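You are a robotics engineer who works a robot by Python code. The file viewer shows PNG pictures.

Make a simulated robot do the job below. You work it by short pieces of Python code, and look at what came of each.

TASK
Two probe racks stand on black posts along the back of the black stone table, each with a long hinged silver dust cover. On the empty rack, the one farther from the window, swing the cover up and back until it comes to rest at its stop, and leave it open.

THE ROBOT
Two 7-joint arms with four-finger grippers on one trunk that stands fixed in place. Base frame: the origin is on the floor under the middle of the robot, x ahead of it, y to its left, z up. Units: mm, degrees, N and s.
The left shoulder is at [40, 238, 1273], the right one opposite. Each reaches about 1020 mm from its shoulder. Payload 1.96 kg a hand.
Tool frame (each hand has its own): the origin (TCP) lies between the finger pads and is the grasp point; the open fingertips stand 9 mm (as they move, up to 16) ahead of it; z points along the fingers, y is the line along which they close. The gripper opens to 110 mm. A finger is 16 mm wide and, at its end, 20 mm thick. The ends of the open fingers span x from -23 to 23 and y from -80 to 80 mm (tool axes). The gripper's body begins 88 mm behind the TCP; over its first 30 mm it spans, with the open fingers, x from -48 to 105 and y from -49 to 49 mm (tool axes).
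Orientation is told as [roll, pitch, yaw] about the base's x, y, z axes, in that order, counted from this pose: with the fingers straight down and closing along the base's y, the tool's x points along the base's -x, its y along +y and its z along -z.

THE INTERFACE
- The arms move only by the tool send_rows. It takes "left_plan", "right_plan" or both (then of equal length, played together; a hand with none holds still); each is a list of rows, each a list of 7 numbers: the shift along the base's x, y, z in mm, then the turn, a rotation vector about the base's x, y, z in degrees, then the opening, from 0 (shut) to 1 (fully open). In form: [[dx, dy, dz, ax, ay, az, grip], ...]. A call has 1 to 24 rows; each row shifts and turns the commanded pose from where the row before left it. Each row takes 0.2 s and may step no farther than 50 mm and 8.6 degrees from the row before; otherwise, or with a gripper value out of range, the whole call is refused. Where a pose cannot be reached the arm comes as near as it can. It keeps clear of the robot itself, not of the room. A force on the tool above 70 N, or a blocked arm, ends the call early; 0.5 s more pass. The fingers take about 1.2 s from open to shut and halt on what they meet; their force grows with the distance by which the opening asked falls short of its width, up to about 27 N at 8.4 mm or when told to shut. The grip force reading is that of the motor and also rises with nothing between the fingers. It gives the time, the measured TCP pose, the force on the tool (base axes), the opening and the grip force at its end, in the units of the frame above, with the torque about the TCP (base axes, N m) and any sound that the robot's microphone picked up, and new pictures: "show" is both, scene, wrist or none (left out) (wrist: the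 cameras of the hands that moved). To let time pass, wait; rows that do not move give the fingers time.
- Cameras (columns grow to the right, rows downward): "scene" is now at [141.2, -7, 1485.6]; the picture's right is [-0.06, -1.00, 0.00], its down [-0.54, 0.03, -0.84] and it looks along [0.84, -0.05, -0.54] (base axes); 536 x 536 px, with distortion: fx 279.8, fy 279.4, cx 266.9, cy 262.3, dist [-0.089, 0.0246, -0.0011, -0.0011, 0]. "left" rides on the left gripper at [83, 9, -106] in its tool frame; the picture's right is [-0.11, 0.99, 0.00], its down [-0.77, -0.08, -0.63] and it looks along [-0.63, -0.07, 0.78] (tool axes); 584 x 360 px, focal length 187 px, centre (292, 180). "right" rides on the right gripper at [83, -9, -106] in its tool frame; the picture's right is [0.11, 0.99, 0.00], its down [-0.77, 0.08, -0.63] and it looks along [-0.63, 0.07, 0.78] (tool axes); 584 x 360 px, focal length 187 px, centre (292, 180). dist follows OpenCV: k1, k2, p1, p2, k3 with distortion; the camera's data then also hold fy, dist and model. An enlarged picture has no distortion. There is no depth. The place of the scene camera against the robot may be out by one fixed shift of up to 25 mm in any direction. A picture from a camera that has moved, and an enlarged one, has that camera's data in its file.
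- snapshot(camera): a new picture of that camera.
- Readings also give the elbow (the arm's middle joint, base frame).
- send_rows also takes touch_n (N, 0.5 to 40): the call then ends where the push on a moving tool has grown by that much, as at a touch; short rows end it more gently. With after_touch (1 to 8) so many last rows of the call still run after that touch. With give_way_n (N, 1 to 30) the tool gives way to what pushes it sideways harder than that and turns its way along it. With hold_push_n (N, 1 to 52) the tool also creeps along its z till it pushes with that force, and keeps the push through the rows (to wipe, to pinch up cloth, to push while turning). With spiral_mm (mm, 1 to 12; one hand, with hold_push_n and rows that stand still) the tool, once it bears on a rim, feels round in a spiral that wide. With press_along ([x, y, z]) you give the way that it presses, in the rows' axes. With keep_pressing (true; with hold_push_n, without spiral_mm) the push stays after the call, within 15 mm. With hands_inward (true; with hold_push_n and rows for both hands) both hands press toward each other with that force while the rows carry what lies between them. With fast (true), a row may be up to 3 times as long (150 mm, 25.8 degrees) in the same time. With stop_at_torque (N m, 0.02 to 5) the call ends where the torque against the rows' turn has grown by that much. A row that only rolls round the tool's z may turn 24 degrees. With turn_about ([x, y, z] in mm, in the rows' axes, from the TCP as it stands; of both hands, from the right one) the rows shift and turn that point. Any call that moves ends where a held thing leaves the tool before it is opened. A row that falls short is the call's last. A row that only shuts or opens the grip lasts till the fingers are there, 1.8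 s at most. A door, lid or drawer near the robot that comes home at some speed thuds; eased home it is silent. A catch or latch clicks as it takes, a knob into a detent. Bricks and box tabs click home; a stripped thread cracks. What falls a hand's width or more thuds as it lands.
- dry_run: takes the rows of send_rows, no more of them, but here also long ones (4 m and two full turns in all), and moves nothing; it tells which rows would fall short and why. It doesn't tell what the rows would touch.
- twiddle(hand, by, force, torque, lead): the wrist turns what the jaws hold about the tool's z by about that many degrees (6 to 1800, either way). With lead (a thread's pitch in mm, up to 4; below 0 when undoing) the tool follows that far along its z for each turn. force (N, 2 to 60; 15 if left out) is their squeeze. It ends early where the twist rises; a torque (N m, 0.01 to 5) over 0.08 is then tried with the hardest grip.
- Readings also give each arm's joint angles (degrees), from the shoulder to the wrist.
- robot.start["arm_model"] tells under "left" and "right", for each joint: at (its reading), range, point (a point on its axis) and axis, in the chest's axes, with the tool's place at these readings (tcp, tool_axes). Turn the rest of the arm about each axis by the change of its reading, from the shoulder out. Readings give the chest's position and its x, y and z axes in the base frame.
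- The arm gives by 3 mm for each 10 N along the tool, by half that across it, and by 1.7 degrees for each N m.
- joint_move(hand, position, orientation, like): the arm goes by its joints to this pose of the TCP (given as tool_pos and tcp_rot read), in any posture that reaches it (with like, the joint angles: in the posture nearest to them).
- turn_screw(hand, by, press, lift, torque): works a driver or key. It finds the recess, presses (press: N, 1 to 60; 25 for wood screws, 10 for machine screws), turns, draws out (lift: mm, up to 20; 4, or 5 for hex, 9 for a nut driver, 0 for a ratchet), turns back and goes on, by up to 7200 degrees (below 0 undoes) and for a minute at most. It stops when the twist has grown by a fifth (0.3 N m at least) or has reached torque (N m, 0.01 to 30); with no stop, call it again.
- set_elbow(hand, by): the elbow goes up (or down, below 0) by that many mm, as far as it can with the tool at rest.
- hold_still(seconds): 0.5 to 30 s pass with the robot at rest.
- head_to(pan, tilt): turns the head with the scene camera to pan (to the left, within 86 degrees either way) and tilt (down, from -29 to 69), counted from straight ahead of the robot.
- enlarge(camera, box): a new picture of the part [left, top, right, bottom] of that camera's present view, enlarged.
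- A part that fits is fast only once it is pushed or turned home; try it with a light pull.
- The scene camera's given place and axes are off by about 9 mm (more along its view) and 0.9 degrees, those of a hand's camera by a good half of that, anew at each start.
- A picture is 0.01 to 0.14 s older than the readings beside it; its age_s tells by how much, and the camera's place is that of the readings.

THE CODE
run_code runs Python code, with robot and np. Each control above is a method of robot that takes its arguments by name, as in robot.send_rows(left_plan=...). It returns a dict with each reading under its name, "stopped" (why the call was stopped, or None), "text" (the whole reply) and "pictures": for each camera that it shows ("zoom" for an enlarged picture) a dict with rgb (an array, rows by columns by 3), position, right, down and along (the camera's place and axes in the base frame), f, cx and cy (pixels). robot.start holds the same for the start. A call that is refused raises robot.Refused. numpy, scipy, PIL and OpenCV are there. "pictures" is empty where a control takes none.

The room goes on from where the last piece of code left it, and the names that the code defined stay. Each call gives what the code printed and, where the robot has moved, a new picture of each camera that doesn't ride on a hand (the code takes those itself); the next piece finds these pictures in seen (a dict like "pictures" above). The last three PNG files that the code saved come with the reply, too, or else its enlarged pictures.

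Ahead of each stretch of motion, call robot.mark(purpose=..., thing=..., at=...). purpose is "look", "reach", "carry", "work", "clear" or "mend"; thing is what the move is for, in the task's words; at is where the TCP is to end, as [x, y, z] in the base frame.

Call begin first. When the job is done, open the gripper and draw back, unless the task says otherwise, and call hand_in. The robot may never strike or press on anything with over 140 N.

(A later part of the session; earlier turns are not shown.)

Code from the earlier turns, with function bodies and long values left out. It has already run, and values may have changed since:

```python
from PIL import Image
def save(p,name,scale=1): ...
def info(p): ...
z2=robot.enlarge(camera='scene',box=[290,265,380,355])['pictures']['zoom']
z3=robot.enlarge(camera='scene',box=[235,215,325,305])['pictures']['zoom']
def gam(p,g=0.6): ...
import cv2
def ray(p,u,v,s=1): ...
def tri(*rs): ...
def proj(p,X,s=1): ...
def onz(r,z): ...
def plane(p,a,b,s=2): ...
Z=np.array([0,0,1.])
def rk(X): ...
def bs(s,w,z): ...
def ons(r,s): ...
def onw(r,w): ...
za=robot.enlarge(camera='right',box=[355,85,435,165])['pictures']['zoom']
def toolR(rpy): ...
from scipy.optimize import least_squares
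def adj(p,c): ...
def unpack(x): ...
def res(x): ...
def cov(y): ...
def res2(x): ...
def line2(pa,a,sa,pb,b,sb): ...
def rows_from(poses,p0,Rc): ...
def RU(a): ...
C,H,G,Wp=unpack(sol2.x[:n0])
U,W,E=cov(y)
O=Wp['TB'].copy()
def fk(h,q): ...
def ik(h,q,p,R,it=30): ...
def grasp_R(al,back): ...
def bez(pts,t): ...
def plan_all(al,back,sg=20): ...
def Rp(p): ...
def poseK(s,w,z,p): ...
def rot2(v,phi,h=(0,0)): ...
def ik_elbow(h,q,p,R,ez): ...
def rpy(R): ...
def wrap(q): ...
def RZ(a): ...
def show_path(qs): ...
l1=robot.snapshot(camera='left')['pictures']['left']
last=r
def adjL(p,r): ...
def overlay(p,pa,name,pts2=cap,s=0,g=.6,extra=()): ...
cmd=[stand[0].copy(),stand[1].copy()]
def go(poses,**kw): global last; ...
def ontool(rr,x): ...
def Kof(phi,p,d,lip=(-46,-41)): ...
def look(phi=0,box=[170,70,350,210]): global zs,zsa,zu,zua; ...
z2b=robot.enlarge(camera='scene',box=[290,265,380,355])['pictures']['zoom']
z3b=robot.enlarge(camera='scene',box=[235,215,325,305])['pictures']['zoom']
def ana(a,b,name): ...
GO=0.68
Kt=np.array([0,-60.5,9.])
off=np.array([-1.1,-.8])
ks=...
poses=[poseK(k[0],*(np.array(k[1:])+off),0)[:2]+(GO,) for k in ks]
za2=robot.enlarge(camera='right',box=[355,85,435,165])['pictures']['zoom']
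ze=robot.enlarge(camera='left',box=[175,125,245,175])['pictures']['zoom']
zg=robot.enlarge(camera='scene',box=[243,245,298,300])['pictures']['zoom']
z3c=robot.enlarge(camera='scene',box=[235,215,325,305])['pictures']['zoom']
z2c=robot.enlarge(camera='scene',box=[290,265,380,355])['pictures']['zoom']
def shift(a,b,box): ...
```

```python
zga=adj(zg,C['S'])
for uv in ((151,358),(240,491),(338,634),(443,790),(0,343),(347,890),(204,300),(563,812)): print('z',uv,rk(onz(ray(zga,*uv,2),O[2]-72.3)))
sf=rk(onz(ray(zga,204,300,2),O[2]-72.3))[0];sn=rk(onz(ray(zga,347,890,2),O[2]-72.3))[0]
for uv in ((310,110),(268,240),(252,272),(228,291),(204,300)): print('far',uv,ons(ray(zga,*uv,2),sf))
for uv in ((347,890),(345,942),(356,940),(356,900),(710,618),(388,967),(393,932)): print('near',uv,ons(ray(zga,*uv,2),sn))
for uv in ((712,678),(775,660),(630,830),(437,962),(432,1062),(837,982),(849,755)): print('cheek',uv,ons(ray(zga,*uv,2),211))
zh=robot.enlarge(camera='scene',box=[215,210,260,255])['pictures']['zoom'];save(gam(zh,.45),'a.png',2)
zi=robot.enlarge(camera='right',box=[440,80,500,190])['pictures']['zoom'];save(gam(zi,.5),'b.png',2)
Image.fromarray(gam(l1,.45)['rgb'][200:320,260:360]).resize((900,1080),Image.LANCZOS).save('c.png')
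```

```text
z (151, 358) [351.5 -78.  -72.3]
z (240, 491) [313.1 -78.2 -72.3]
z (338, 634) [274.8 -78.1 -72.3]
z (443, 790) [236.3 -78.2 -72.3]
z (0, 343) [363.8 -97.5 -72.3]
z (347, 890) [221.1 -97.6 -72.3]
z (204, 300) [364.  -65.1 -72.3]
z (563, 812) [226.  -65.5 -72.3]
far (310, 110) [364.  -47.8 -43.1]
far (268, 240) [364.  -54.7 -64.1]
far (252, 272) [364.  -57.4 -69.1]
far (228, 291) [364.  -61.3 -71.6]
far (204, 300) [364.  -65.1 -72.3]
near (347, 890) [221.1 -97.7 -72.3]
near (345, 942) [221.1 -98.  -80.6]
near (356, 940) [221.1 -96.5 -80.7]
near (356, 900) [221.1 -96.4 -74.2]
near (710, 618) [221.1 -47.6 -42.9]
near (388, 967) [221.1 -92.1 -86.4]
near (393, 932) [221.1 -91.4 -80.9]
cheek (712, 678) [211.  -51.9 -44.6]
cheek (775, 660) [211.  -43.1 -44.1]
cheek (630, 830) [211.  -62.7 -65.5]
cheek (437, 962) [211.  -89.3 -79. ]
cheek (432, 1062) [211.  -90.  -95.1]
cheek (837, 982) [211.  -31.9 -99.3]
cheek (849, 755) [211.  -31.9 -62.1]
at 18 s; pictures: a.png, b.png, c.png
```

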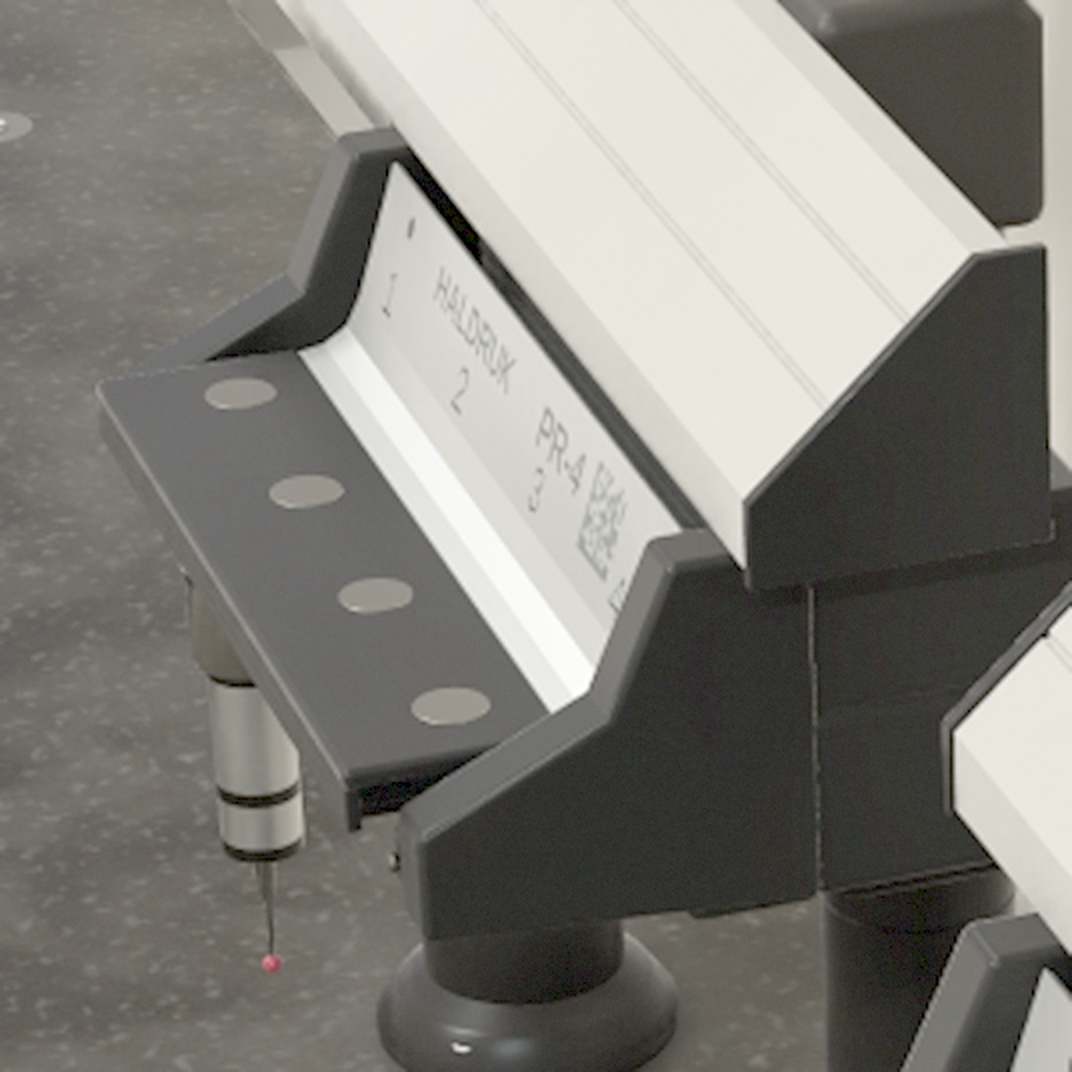

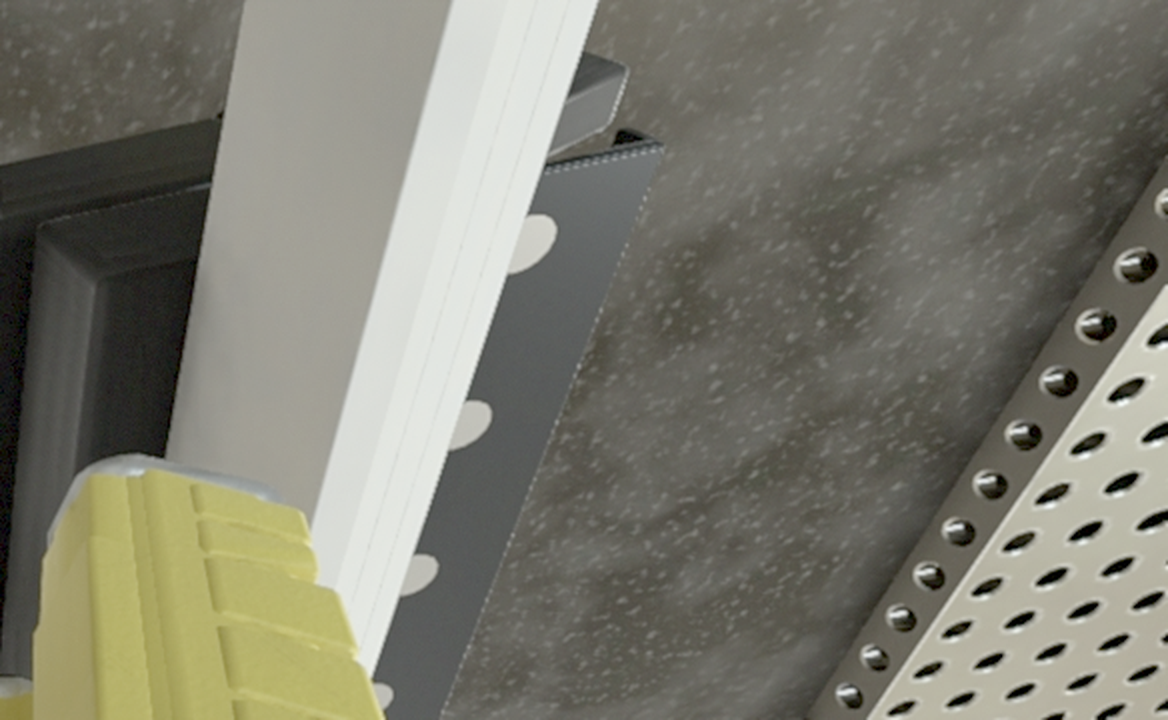

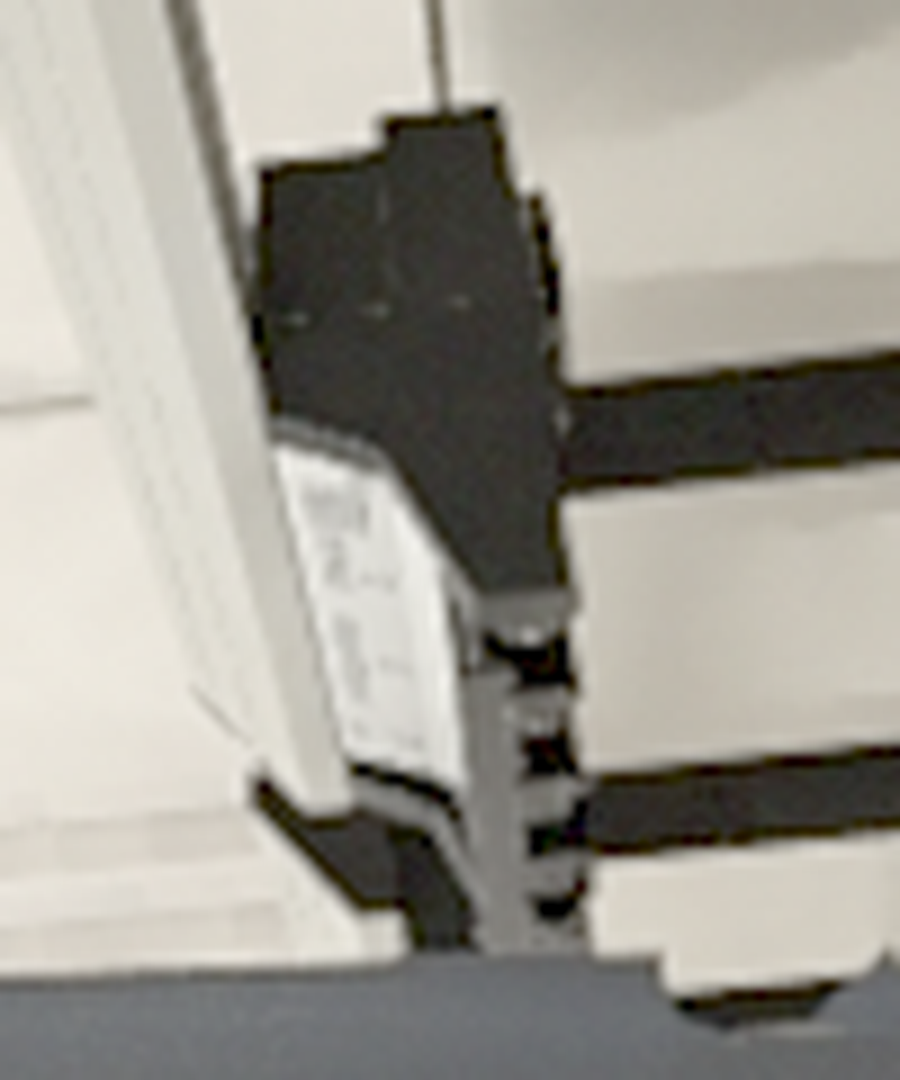

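```python
PP=12
ks=[(37,-37,-33,0),(37,-35,-41,0),(37,-38,-46,0)]
ctrl=[(37,-38,-46),(37,-110,-62),(110,-140,-80),(255,-140,-86),(255,-116,-86)]
for t in np.linspace(0,1,15)[1:]:
    e=.35*t+.65*t*t*(3-2*t);ks.append((*bez(ctrl,e),PP*e))
print(np.array(ks).round(0))
poses=[poseK(k[0],k[1]+off[0],k[2]+off[1],k[3])[:2]+(GO,) for k in ks]
q=last['left_joint angles'];panel=np.array([[429,203,962],[537,289,976],[501,466,1028],[400,347,960],[500,380,1005]]);mn=1e9
for p,R,g in poses:
    q=ik('left',q,p,R);pts=fk('left',q)[2]
    mn=min(mn,min(np.linalg.norm(pts[3]+(pts[5]-pts[3])*t-X) for t in np.linspace(0,1,20) for X in panel))
print(q.round(),pts[3].round(),pts[5].round(),'least forearm-axis distance to panel',mn)
d=robot.dry_run(left_plan=rows_from(poses,*cmd))['text'];print(d)
if mn>95 and d.startswith('every'):
    robot.mark(purpose='mend',thing='dust cover of the empty rack',at=[float(v) for v in poses[-1][0]])
    r=go(poses)
    zu=robot.enlarge(camera='left',box=[110,70,290,250])['pictures']['zoom'];zua=adjL(zu,last);save(gam(zu,.5),'a.png',2)
    zs=robot.enlarge(camera='scene',box=[225,235,305,315])['pictures']['zoom'];zsa=adj(zs,C['S']);save(gam(zs,.55),'b.png',2)
```

```text
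[[  37.  -37.  -33.    0.]
 [  37.  -35.  -41.    0.]
 [  37.  -38.  -46.    0.]
 [  38.  -48.  -48.    0.]
 [  40.  -61.  -52.    1.]
 [  47.  -76.  -56.    2.]
 [  59.  -91.  -61.    3.]
 [  78. -105.  -66.    4.]
 [ 103. -116.  -71.    5.]
 [ 132. -125.  -75.    6.]
 [ 164. -129.  -79.    7.]
 [ 194. -131.  -82.    8.]
 [ 219. -130.  -84.    9.]
 [ 238. -127.  -85.   10.]
 [ 249. -123.  -86.   11.]
 [ 254. -119.  -86.   12.]
 [ 255. -116.  -86.   12.]]
[  87.   28. -127.   79. -116.  -37.  -49.] [ 442.  421. 1234.] [ 642.  232. 1026.] least forearm-axis distance to panel 72.93033108968149
every row is in reach
at 18 s; pictures: scene
```

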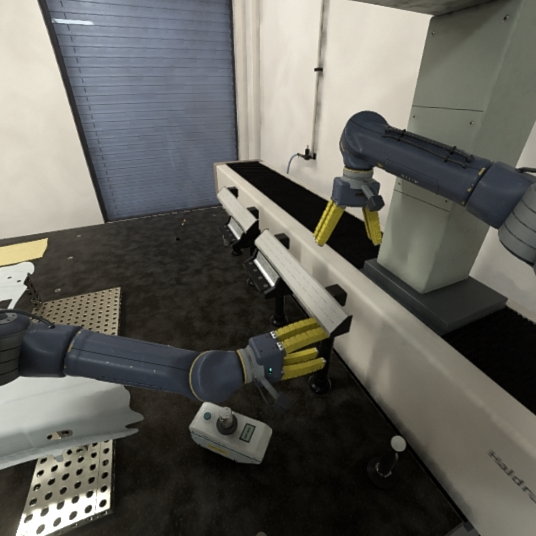

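```python
ks=[(37,-37,-33,0),(37,-35,-41,0),(37,-39,-44.5,0),(37,-52,-44,0)]
ctrl=[(37,-52,-44),(37,-95,-30),(130,-115,-20),(200,-140,-50),(255,-135,-86),(255,-116,-86)]
for t in np.linspace(0,1,14)[1:]:
    e=.4*t+.6*t*t*(3-2*t);ks.append((*bez(ctrl,e),PP*(1-(1-e)**2.5)))
print(np.array(ks).round(0))
poses=[poseK(k[0],k[1]+off[0],k[2]+off[1],k[3])[:2]+(GO,) for k in ks]
def clear(poses):
    q=last['left_joint angles'];out=[]
    pan=np.vstack([panel,[[483,246,970],[448,53,936]]])
    for p,R,g in poses:
        q=ik('left',q,p,R);pts=fk('left',q)[2]
        out.append(min(np.linalg.norm(pts[3]+(pts[5]-pts[3])*t-X) for t in np.linspace(0,1,20) for X in pan))
    return np.array(out).round(),pts[3].round()
cl,el=clear(poses);print(cl,el)
d=robot.dry_run(left_plan=rows_from(poses,*cmd))['text'];print(d)
if cl[4:].min()>90 and d.startswith('every'):
    robot.mark(purpose='mend',thing='dust cover of the empty rack',at=[float(v) for v in poses[-1][0]])
    r=go(poses)
    zu=robot.enlarge(camera='left',box=[110,70,290,250])['pictures']['zoom'];zua=adjL(zu,last);save(gam(zu,.5),'a.png',2)
    zs=robot.enlarge(camera='scene',box=[225,235,305,315])['pictures']['zoom'];zsa=adj(zs,C['S']);save(gam(zs,.55),'b.png',2)
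```

```text
[[  37.  -37.  -33.    0.]
 [  37.  -35.  -41.    0.]
 [  37.  -39.  -44.    0.]
 [  37.  -52.  -44.    0.]
 [  38.  -60.  -41.    1.]
 [  45.  -71.  -38.    3.]
 [  59.  -84.  -35.    5.]
 [  82.  -96.  -33.    6.]
 [ 110. -107.  -35.    8.]
 [ 142. -117.  -40.    9.]
 [ 173. -124.  -49.   10.]
 [ 202. -128.  -59.   11.]
 [ 224. -129.  -69.   12.]
 [ 240. -128.  -77.   12.]
 [ 250. -124.  -83.   12.]
 [ 254. -120.  -85.   12.]
 [ 255. -116.  -86.   12.]]
[ 97.  89.  87.  90.  95. 101. 108. 111. 106. 112. 110. 106. 106. 108. 110. 112. 114.] [ 442.  420. 1235.]
every row is in reach
stopped None t 21.8 tcp [712.8, 18.7, 979.6] [-78.2, -0.1, 19.0] K [ 252.8 -115.6  -85.3] F swz [ 0.29 -0.22 -0.6 ] T [0.03, 0.01, 0.01] grip 75.9 elbow [441.7, 421.6, 1236.2] [87.1, 27.9, -126.3, 79.7, -115.9, -36.3, -49.4] {}
at 22 s; pictures: scene, a.png, b.png
```

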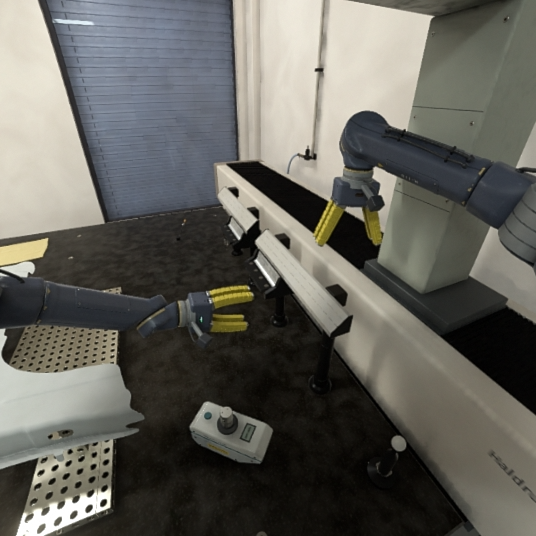

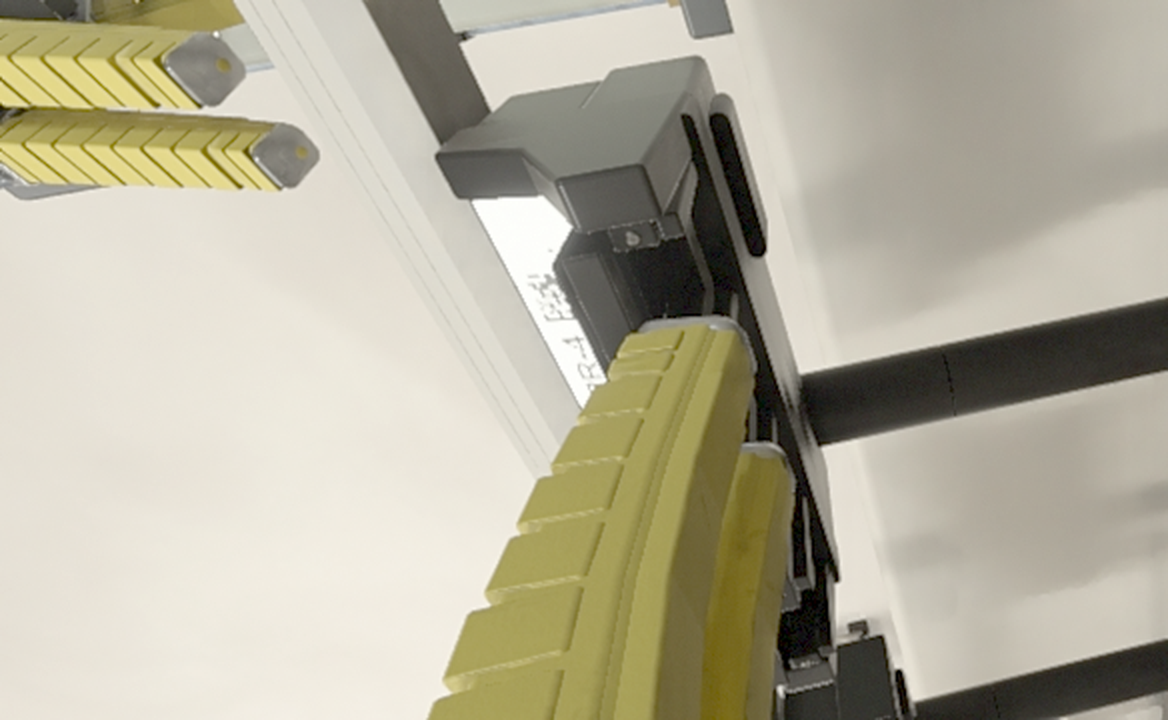

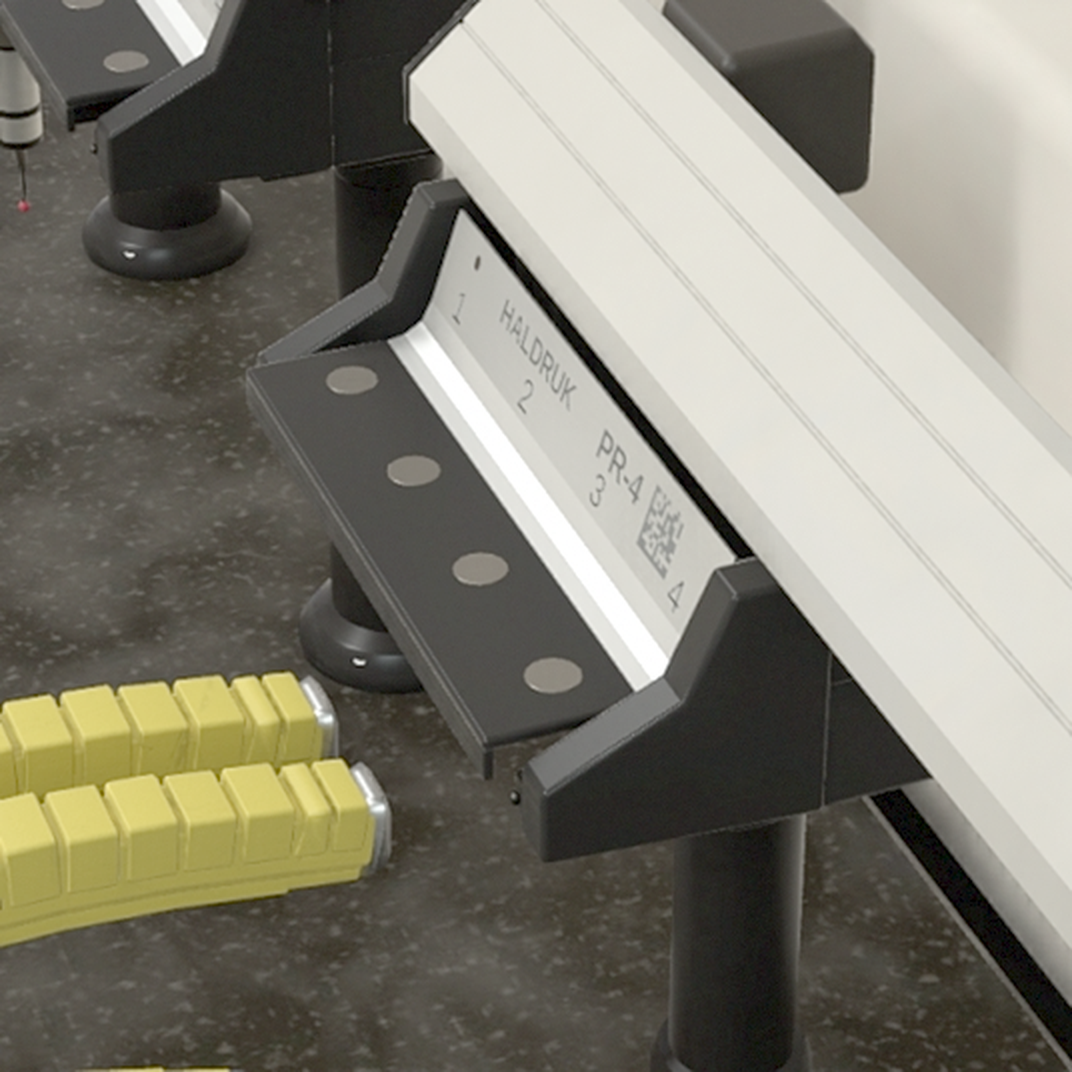

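```python
for n,a,b in (('lip top',(486,746),(555,264)),('lip bottom',(485,779),(601,252)),('cheek front top',(546,795),(557,181)),('cheek front bot',(543,861),(643,165)),('cheek knee',(680,700),(523,150)),('cheek top',(738,601),(437,154)),('screw',(515,797),(632,238)),('K near',(352,762),(628,337))):
    X,e=tri(ray(zsa,*a,2),ray(zua,*b,2));print(n,rk(X),e)
zv=robot.enlarge(camera='left',box=[180,105,250,165])['pictures']['zoom'];zva=adjL(zv,last);save(gam(zv,.4),'a.png',2)
zw=robot.enlarge(camera='left',box=[215,160,295,260])['pictures']['zoom'];zwa=adjL(zw,last);save(gam(zw,.4),'b.png',2)
print(rk(zva['position']))
```

```text
lip top [221.8 -98.4 -71.9] [1.2, 1.2]
lip bottom [221.8 -98.1 -80.3] [0.6, 0.6]
cheek front top [209.2 -91.3 -76.3] [1.1, 1.1]
cheek front bot [209.3 -91.6 -92.2] [0.8, 0.8]
cheek knee [209.6 -63.9 -63. ] [0.5, 0.5]
cheek top [209.2 -53.5 -42.2] [1.2, 1.2]
screw [221.8 -92.5 -85.6] [1.2, 1.2]
K near [ 233.6 -117.9  -82.2] [2.9, 2.9]
[ 168.8 -244.3 -125.5]
at 22 s; pictures: a.png, b.png
```

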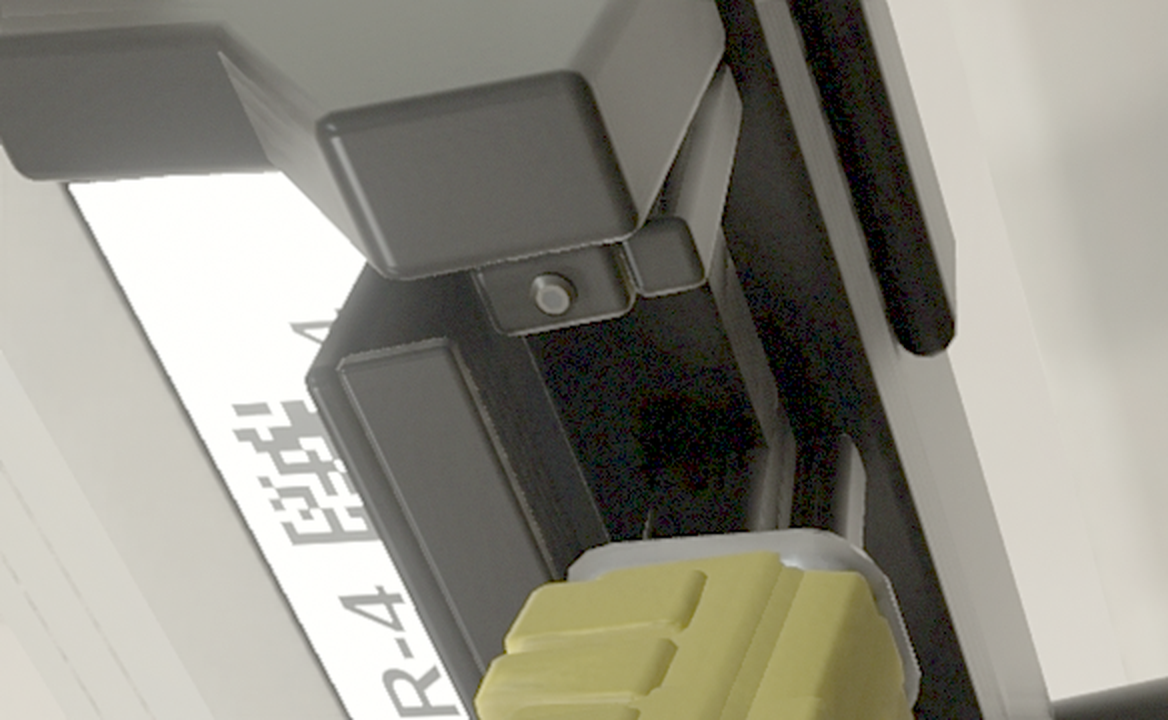

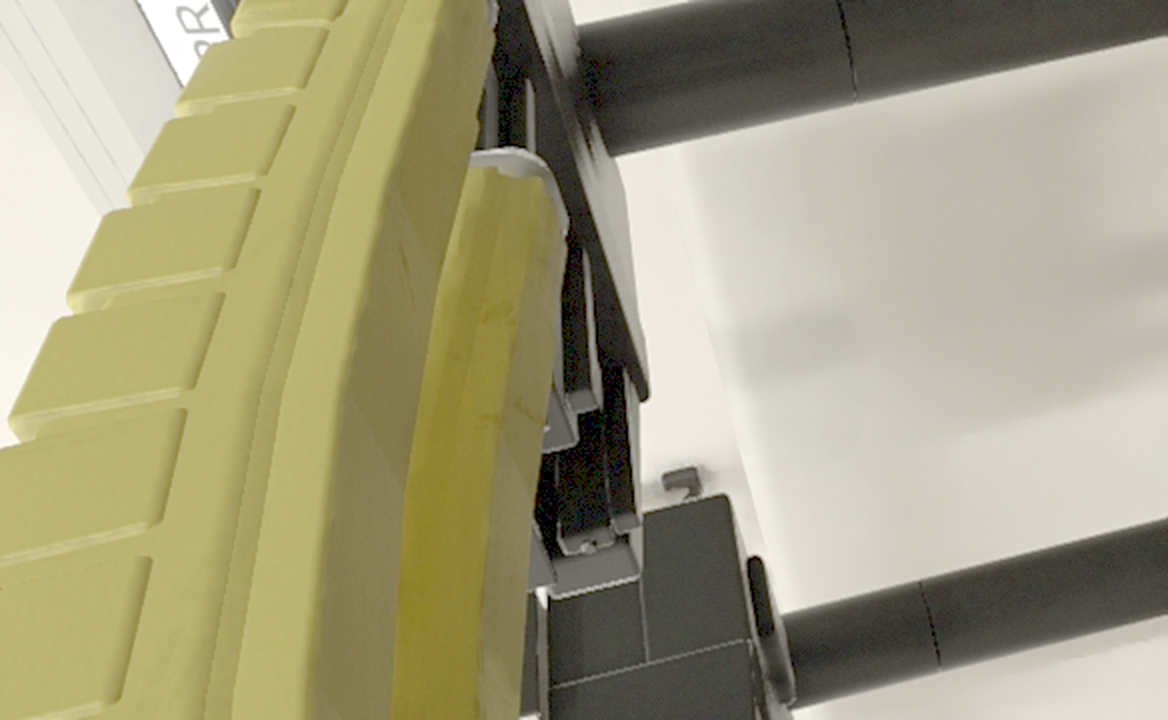

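```python
off3=np.array([2.,-1.3,-1.2])
def PK(s,w,z,p): return poseK(s+off3[0],w+off3[1],z+off3[2],p)[:2]+(GO,)
poses=[PK(s,w,z,PP) for s,w,z in ((254,-112,-85.3),(255,-107,-85.3),(255.5,-102,-85.3),(255.5,-97,-85),(255.5,-93,-84.3))]
robot.mark(purpose='reach',thing='dust cover of the empty rack',at=[float(v) for v in poses[-1][0]])
r=go(poses,touch_n=4)
poses=[PK(255.5,w,z,PP) for w,z in ((-93,-81.5),(-93.8,-78.3),(-94.8,-75),(-95.7,-71.5))]
robot.mark(purpose='work',thing='dust cover of the empty rack',at=[float(v) for v in poses[-1][0]])
r=go(poses,touch_n=10)
def look2(box=[130,85,250,185]):
    global zu,zua,zs,zsa
    zu=robot.enlarge(camera='left',box=box)['pictures']['zoom'];zua=adjL(zu,last);save(gam(zu,.5),'a.png',2)
    zs=robot.enlarge(camera='scene',box=[225,235,305,315])['pictures']['zoom'];zsa=adj(zs,C['S']);save(gam(zs,.55),'b.png',2)
zs0,zs0a=zs,zsa
look2();ana(zs0,zs,'c.png')
```

```text
stopped None t 23.2 tcp [722.5, -0.9, 981.3] [-78.2, -0.1, 19.1] K [255.7 -93.9 -83.6] F swz [-0.09 -0.03 -0.5 ] T [0.0, 0.0, -0.01] grip 75.9 elbow [450.3, 400.7, 1230.6] [86.8, 25.3, -125.8, 77.1, -115.7, -35.8, -48.4] {}
stopped None t 24.5 tcp [722.5, 1.1, 993.5] [-78.2, -0.1, 19.1] K [256.3 -95.8 -71.4] F swz [-0.24 -1.14 -1.6 ] T [0.01, -0.01, -0.01] grip 75.4 elbow [446.7, 407.5, 1236.8] [88.1, 26.1, -125.8, 78.7, -115.8, -35.1, -48.4] {}
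at 24 s; pictures: scene, a.png, b.png, c.png
```

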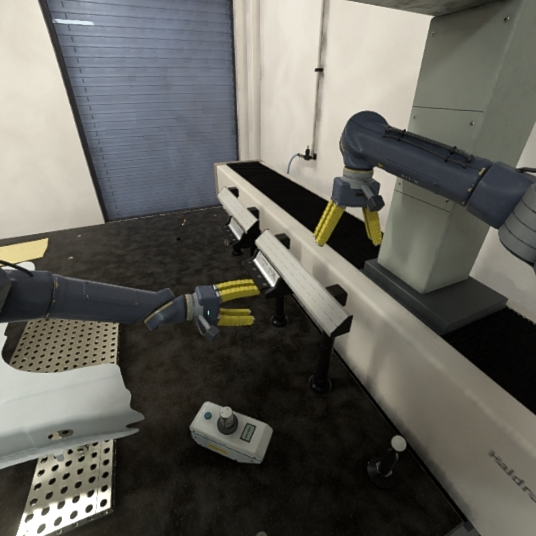

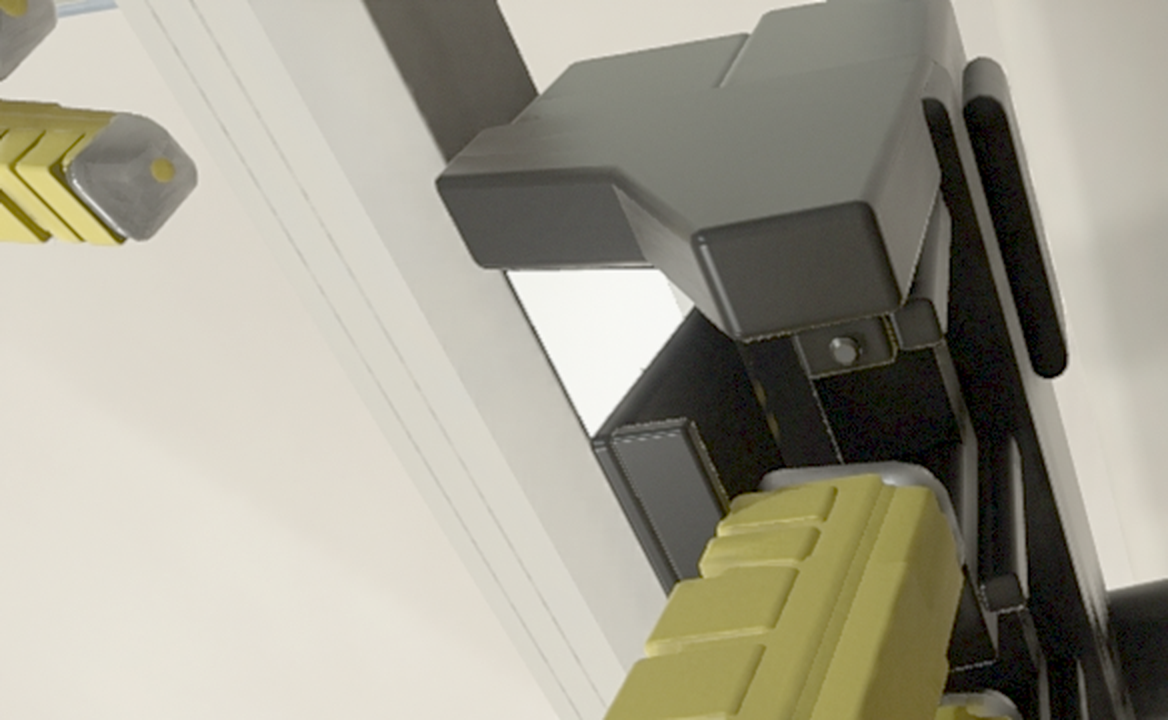

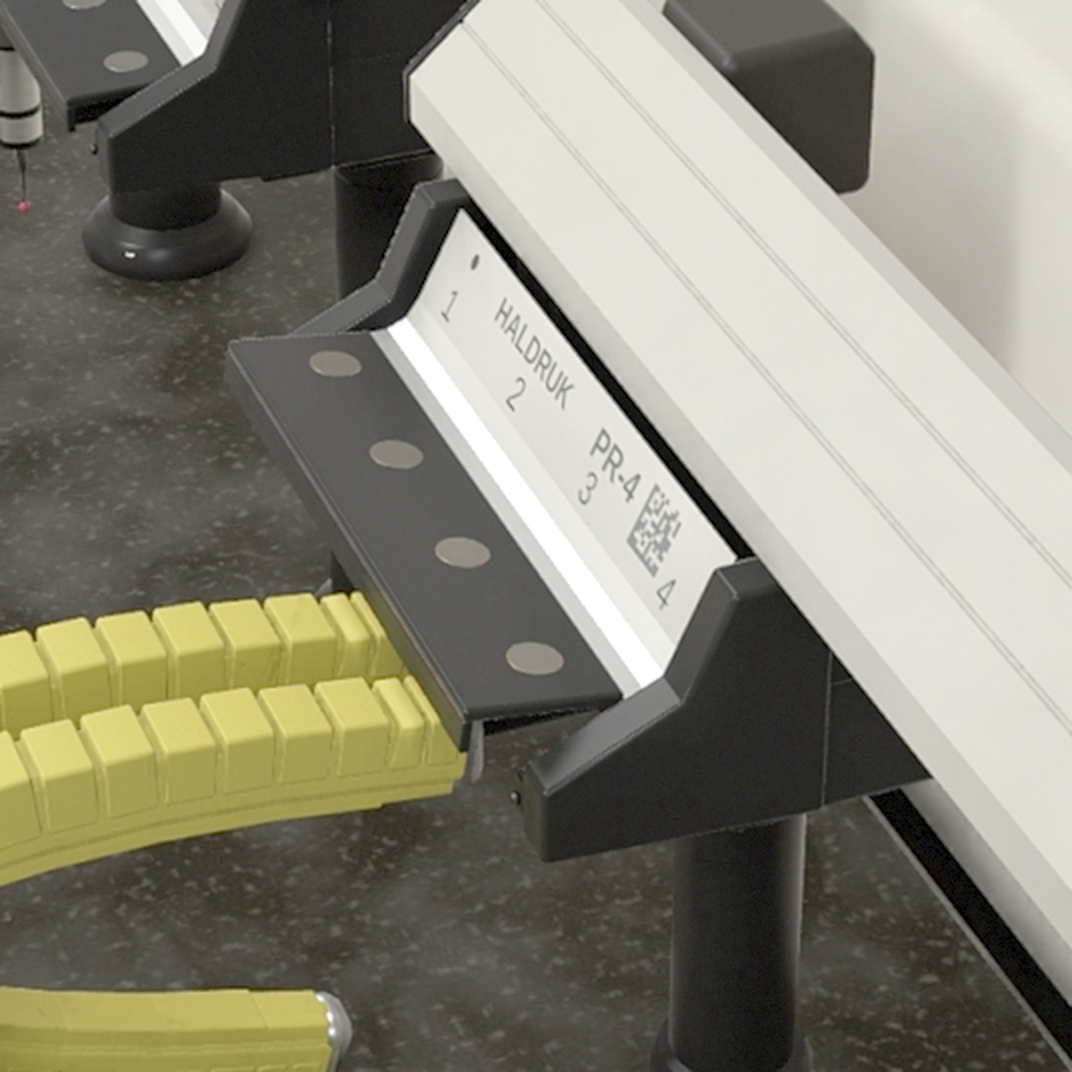

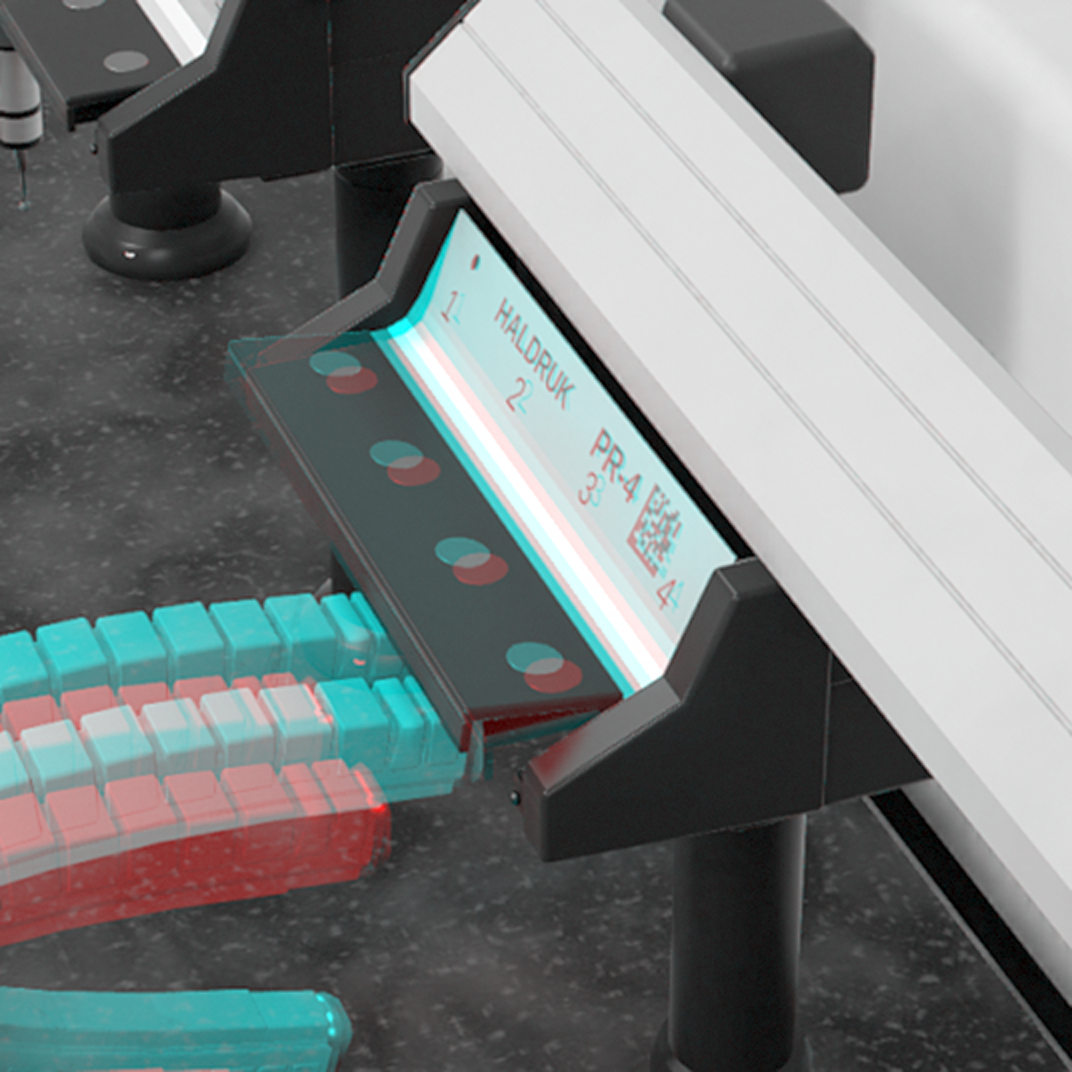

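```python
pairs=[(351.5,(352,379),(335,363)),(313.1,(413,470),(396,454)),(274.8,(480,568),(462,551)),(236.3,(553,675),(535,657)),(221.3,(486,746),(468,716)),(364,(248,368),(231,342)),(364,(461,209),(461,209)),(352,(477,263),(474,262))]
A=np.array([ons(ray(zs0a,*a,2),s)[1:] for s,a,b in pairs]);B=np.array([ons(ray(zsa,*b,2),s)[1:] for s,a,b in pairs])
f=least_squares(lambda x:np.concatenate([rot2(a,x[2],x[:2])-b for a,b in zip(A,B)]),[-47,-44,9]);print(f.x,np.abs(f.fun).max())
hinge=(f.x[:2]+np.array([-47.5,-43.3]))/2;phi0=f.x[2]
LIP=np.array([-97.4,-80.4])
kact=rk(np.array(last['left_tool_pos'])+toolR(last['left_tcp_rot'])@Kt)[1:]
d=kact-rot2(LIP,phi0,hinge);a=np.radians(PP)
dl=np.array([d@[np.cos(a),-np.sin(a)],d@[np.sin(a),np.cos(a)]]);print('hinge',hinge,'overlap along, up',dl)
def pof(phi): return float(np.interp(phi,[8,30,55,80,105,130,155],[12,12.5,15,22,35,54,76]))
def KL(phi):
    p=pof(phi);a=np.radians(p);ov=np.interp(phi,[8,60,100],[dl[0],6,5])
    return (*(rot2(LIP,phi,hinge)+ov*np.array([np.cos(a),-np.sin(a)])+dl[1]*np.array([np.sin(a),np.cos(a)])),p)
q=last['left_joint angles']
for ph in range(10,156,12):
    ps=PK(255.5,*KL(ph));q=ik('left',q,*ps[:2]);pts=fk('left',q)[2];print(ph,np.round(KL(ph),1),q.round(),pts[3].round(),rk(pts[3]).round())
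```

```text
[-46.64 -44.88   8.47] 0.36718055418843676
hinge [-47.07 -44.09] overlap along, up [6.01 2.49]
10 [-96.5 -69.9  12. ] [  88.   26. -126.   79. -116.  -35.  -48.] [ 448.  409. 1243.] [ 130. -592.  120.]
22 [-100.9  -57.7   12.3] [  90.   27. -127.   80. -116.  -35.  -47.] [ 446.  415. 1254.] [ 130. -598.  132.]
34 [-102.7  -45.    12.9] [  92.   27. -127.   82. -117.  -34.  -46.] [ 445.  418. 1267.] [ 130. -602.  144.]
46 [-101.7  -32.2   14.1] [  94.   27. -129.   83. -117.  -32.  -45.] [ 445.  418. 1283.] [ 130. -602.  161.]
58 [-98.1 -19.9  15.8] [  97.   27. -130.   84. -117.  -31.  -43.] [ 445.  415. 1302.] [ 129. -599.  180.]
70 [-92.2  -8.8  19.2] [ 101.   25. -133.   85. -119.  -29.  -40.] [ 447.  405. 1330.] [ 127. -589.  207.]
82 [-84.    0.9  23. ] [ 105.   23. -137.   85. -120.  -28.  -36.] [ 448.  389. 1360.] [ 123. -574.  237.]
94 [-74.1   8.3  29.3] [ 111.   18. -143.   85. -122.  -28.  -28.] [ 447.  358. 1402.] [ 112. -544.  280.]
106 [-62.6  13.4  35.8] [ 116.   12. -150.   84. -123.  -30.  -18.] [ 443.  316. 1440.] [  95. -505.  318.]
118 [-50.2  15.6  44.9] [ 121.    3. -159.   81. -126.  -35.   -5.] [ 433.  252. 1478.] [  65. -449.  356.]
130 [-37.6  15.2  54. ] [ 124.   -5. -167.   76. -128.  -42.    9.] [ 421.  190. 1495.] [  33. -394.  372.]
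142 [-25.4  12.1  64.6] [ 125.  -14. -174.   69. -131.  -53.   25.] [ 410.  130. 1493.] [   3. -341.  370.]
154 [-14.1   6.4  75.1] [ 123.  -20. -180.   60. -134.  -65.   40.] [ 406.   86. 1472.] [ -15. -301.  350.]
at 24 s; pictures: none, as the robot has not moved
```

```python
print(robot.dry_run(left_plan=rows_from([PK(255.5,*KL(ph)) for ph in range(15,156,7)],*cmd))['text'])
poses=[PK(255.5,*KL(ph)) for ph in np.linspace(phi0,76,17)[1:]]
robot.mark(purpose='work',thing='dust cover of the empty rack',at=[float(v) for v in poses[-1][0]])
r=go(poses,touch_n=6)
lid=np.array([(-47.7,-43),(-54.7,-64),(-65,-72.3),(-97.8,-72.3),(-98,-80.5)])
def look3(phi,box=[110,70,290,210]):
    global zu,zua,zs,zsa
    pts=[rot2(c,phi,hinge) for c in lid]
    zu=robot.enlarge(camera='left',box=box)['pictures']['zoom'];zua=adjL(zu,last);overlay(zu,zua,'a.png',pts,221.3,.5)
    zs=robot.enlarge(camera='scene',box=[225,220,305,300])['pictures']['zoom'];zsa=adj(zs,C['S']);overlay(zs,zsa,'b.png',pts,221.3,.55,extra=[bs(364,*c) for c in pts[3:]])
look3(76)
```

```text
left hand would fall short: row 18, 19, 20, 21 (row 18: joint 3, 5 at its end (1 is at the shoulder); short by 5.0 mm and 7.0 degrees; another posture of the arm reaches the last pose)
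stopped stopped in row 15 (left hand): the force on the tool changed by as much as was asked; the commanded pose now lies on the row's line, as far along as the tool got t 28.0 tcp [719.8, 6.3, 1048.9] [-72.0, -0.2, 19.1] K [255.4 -95.6 -18.6] F swz [-0.31 -0.95 -1.4 ] T [-0.01, -0.03, -0.03] grip 75.4 elbow [447.9, 412.4, 1317.6] [99.0, 26.2, -131.4, 85.0, -118.2, -28.9, -42.5] {}
at 28 s; pictures: scene, a.png, b.png
```

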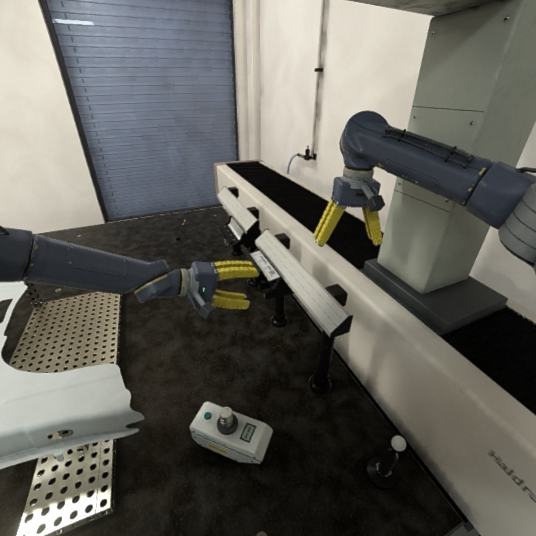

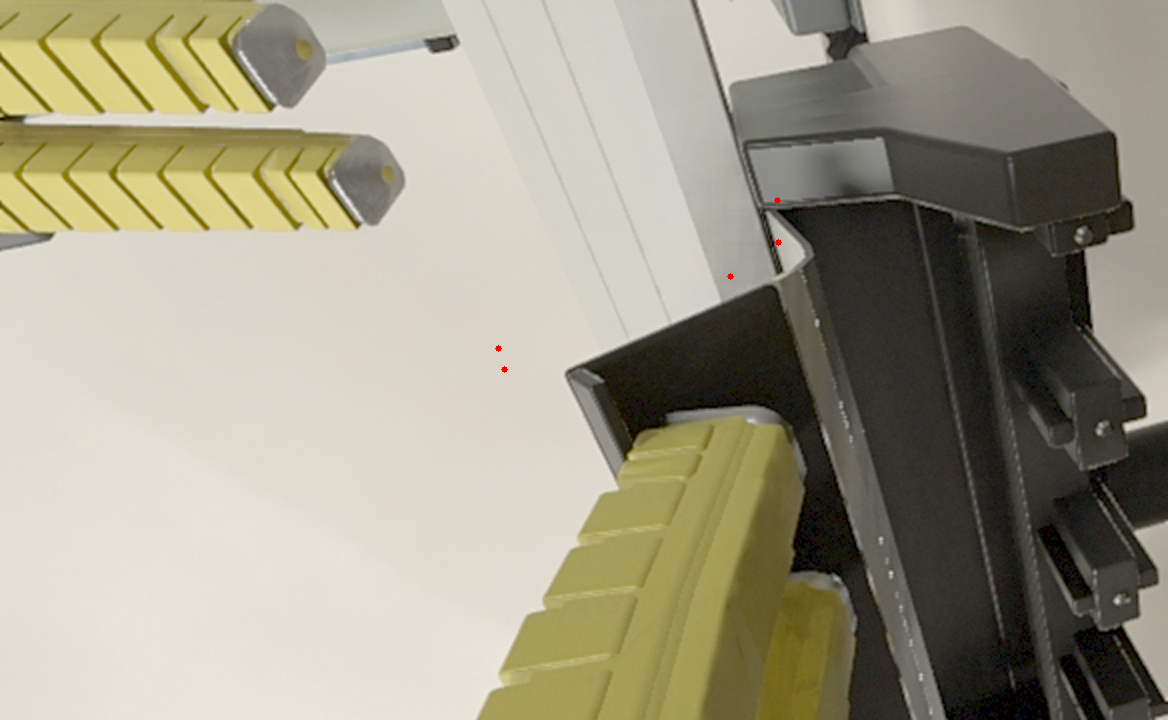

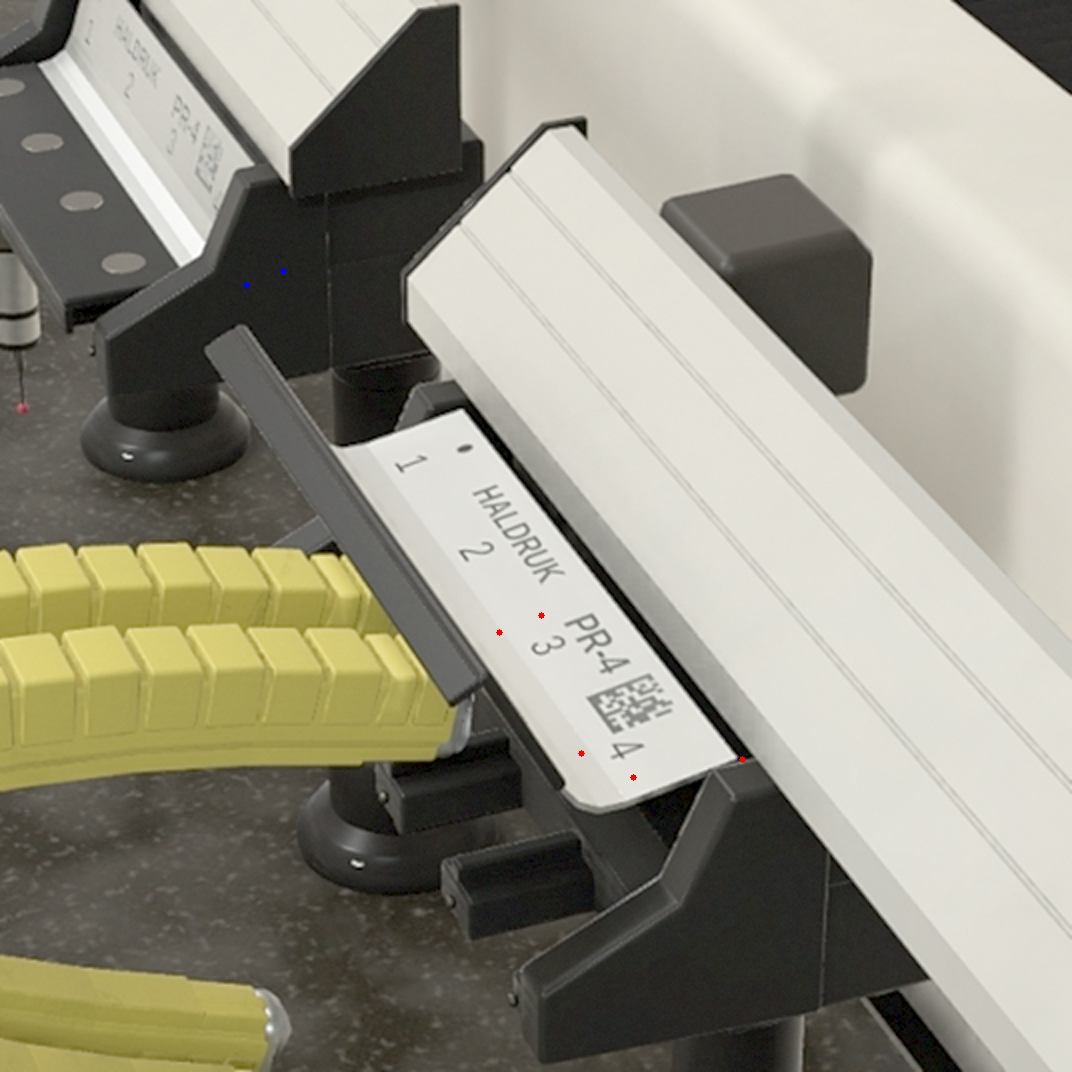

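```python
pairs=[(221.3,(486,746),(479,684)),(221.6,(485,779),(448,701)),(364,(248,368),(241,326)),(364,(461,209),(461,409)),(352,(477,263),(464,448)),(364,(388,341),(335,444))]
A=np.array([ons(ray(zs0a,*a,2),s)[1:] for s,a,b in pairs]);B=np.array([ons(ray(zsa,*b,2),s)[1:] for s,a,b in pairs])
f=least_squares(lambda x:np.concatenate([rot2(a,x[2],x[:2])-b for a,b in zip(A,B)]),[-47,-44,60]);print(f.x,np.abs(f.fun).max())
hinge=f.x[:2];phi1=f.x[2]
zs1,zs1a=zs,zsa
tg=rot2(LIP,phi1+3,hinge)-rot2(LIP,phi1,hinge);tg/=np.linalg.norm(tg);print(tg,rot2(LIP,phi1,hinge))
tv=tg[0]*W+tg[1]*Z
p0,R1=cmd[0].copy(),cmd[1].copy()
poses=[(p0+tv*d,R1,GO) for d in (1.3,2.6,4)]
robot.mark(purpose='work',thing='dust cover of the empty rack',at=[float(v) for v in poses[-1][0]])
r=go(poses)
look3(phi1);ana(zs1,zs,'c.png')
for n,box in (('flap corner',(190,310,280,390)),('QR',(580,660,690,740)),('block',(700,160,890,300))): print(n,shift(zs1,zs,box))
```

```text
[-46.24 -44.25  60.1 ] 3.7289509009204664
[0.44 0.9 ] [-103.08  -17.92]
stopped None t 28.8 tcp [720.5, 6.8, 1051.3] [-71.6, -0.2, 19.3] K [256.3 -95.4 -16.4] F swz [-1.5  -4.54 -6.7 ] T [-0.13, -0.05, -0.01] grip 74.3 elbow [446.3, 410.1, 1319.5] [99.5, 26.0, -131.7, 85.1, -118.4, -28.4, -42.4] {}
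flap corner (array([ 1.02, -0.13], dtype=float32), 0.996319953176058)
QR (array([1.18, 0.02], dtype=float32), 0.9988526969599416)
block (array([1.23, 0.01], dtype=float32), 0.9997925327107471)
at 29 s; pictures: scene, a.png, b.png, c.png
```

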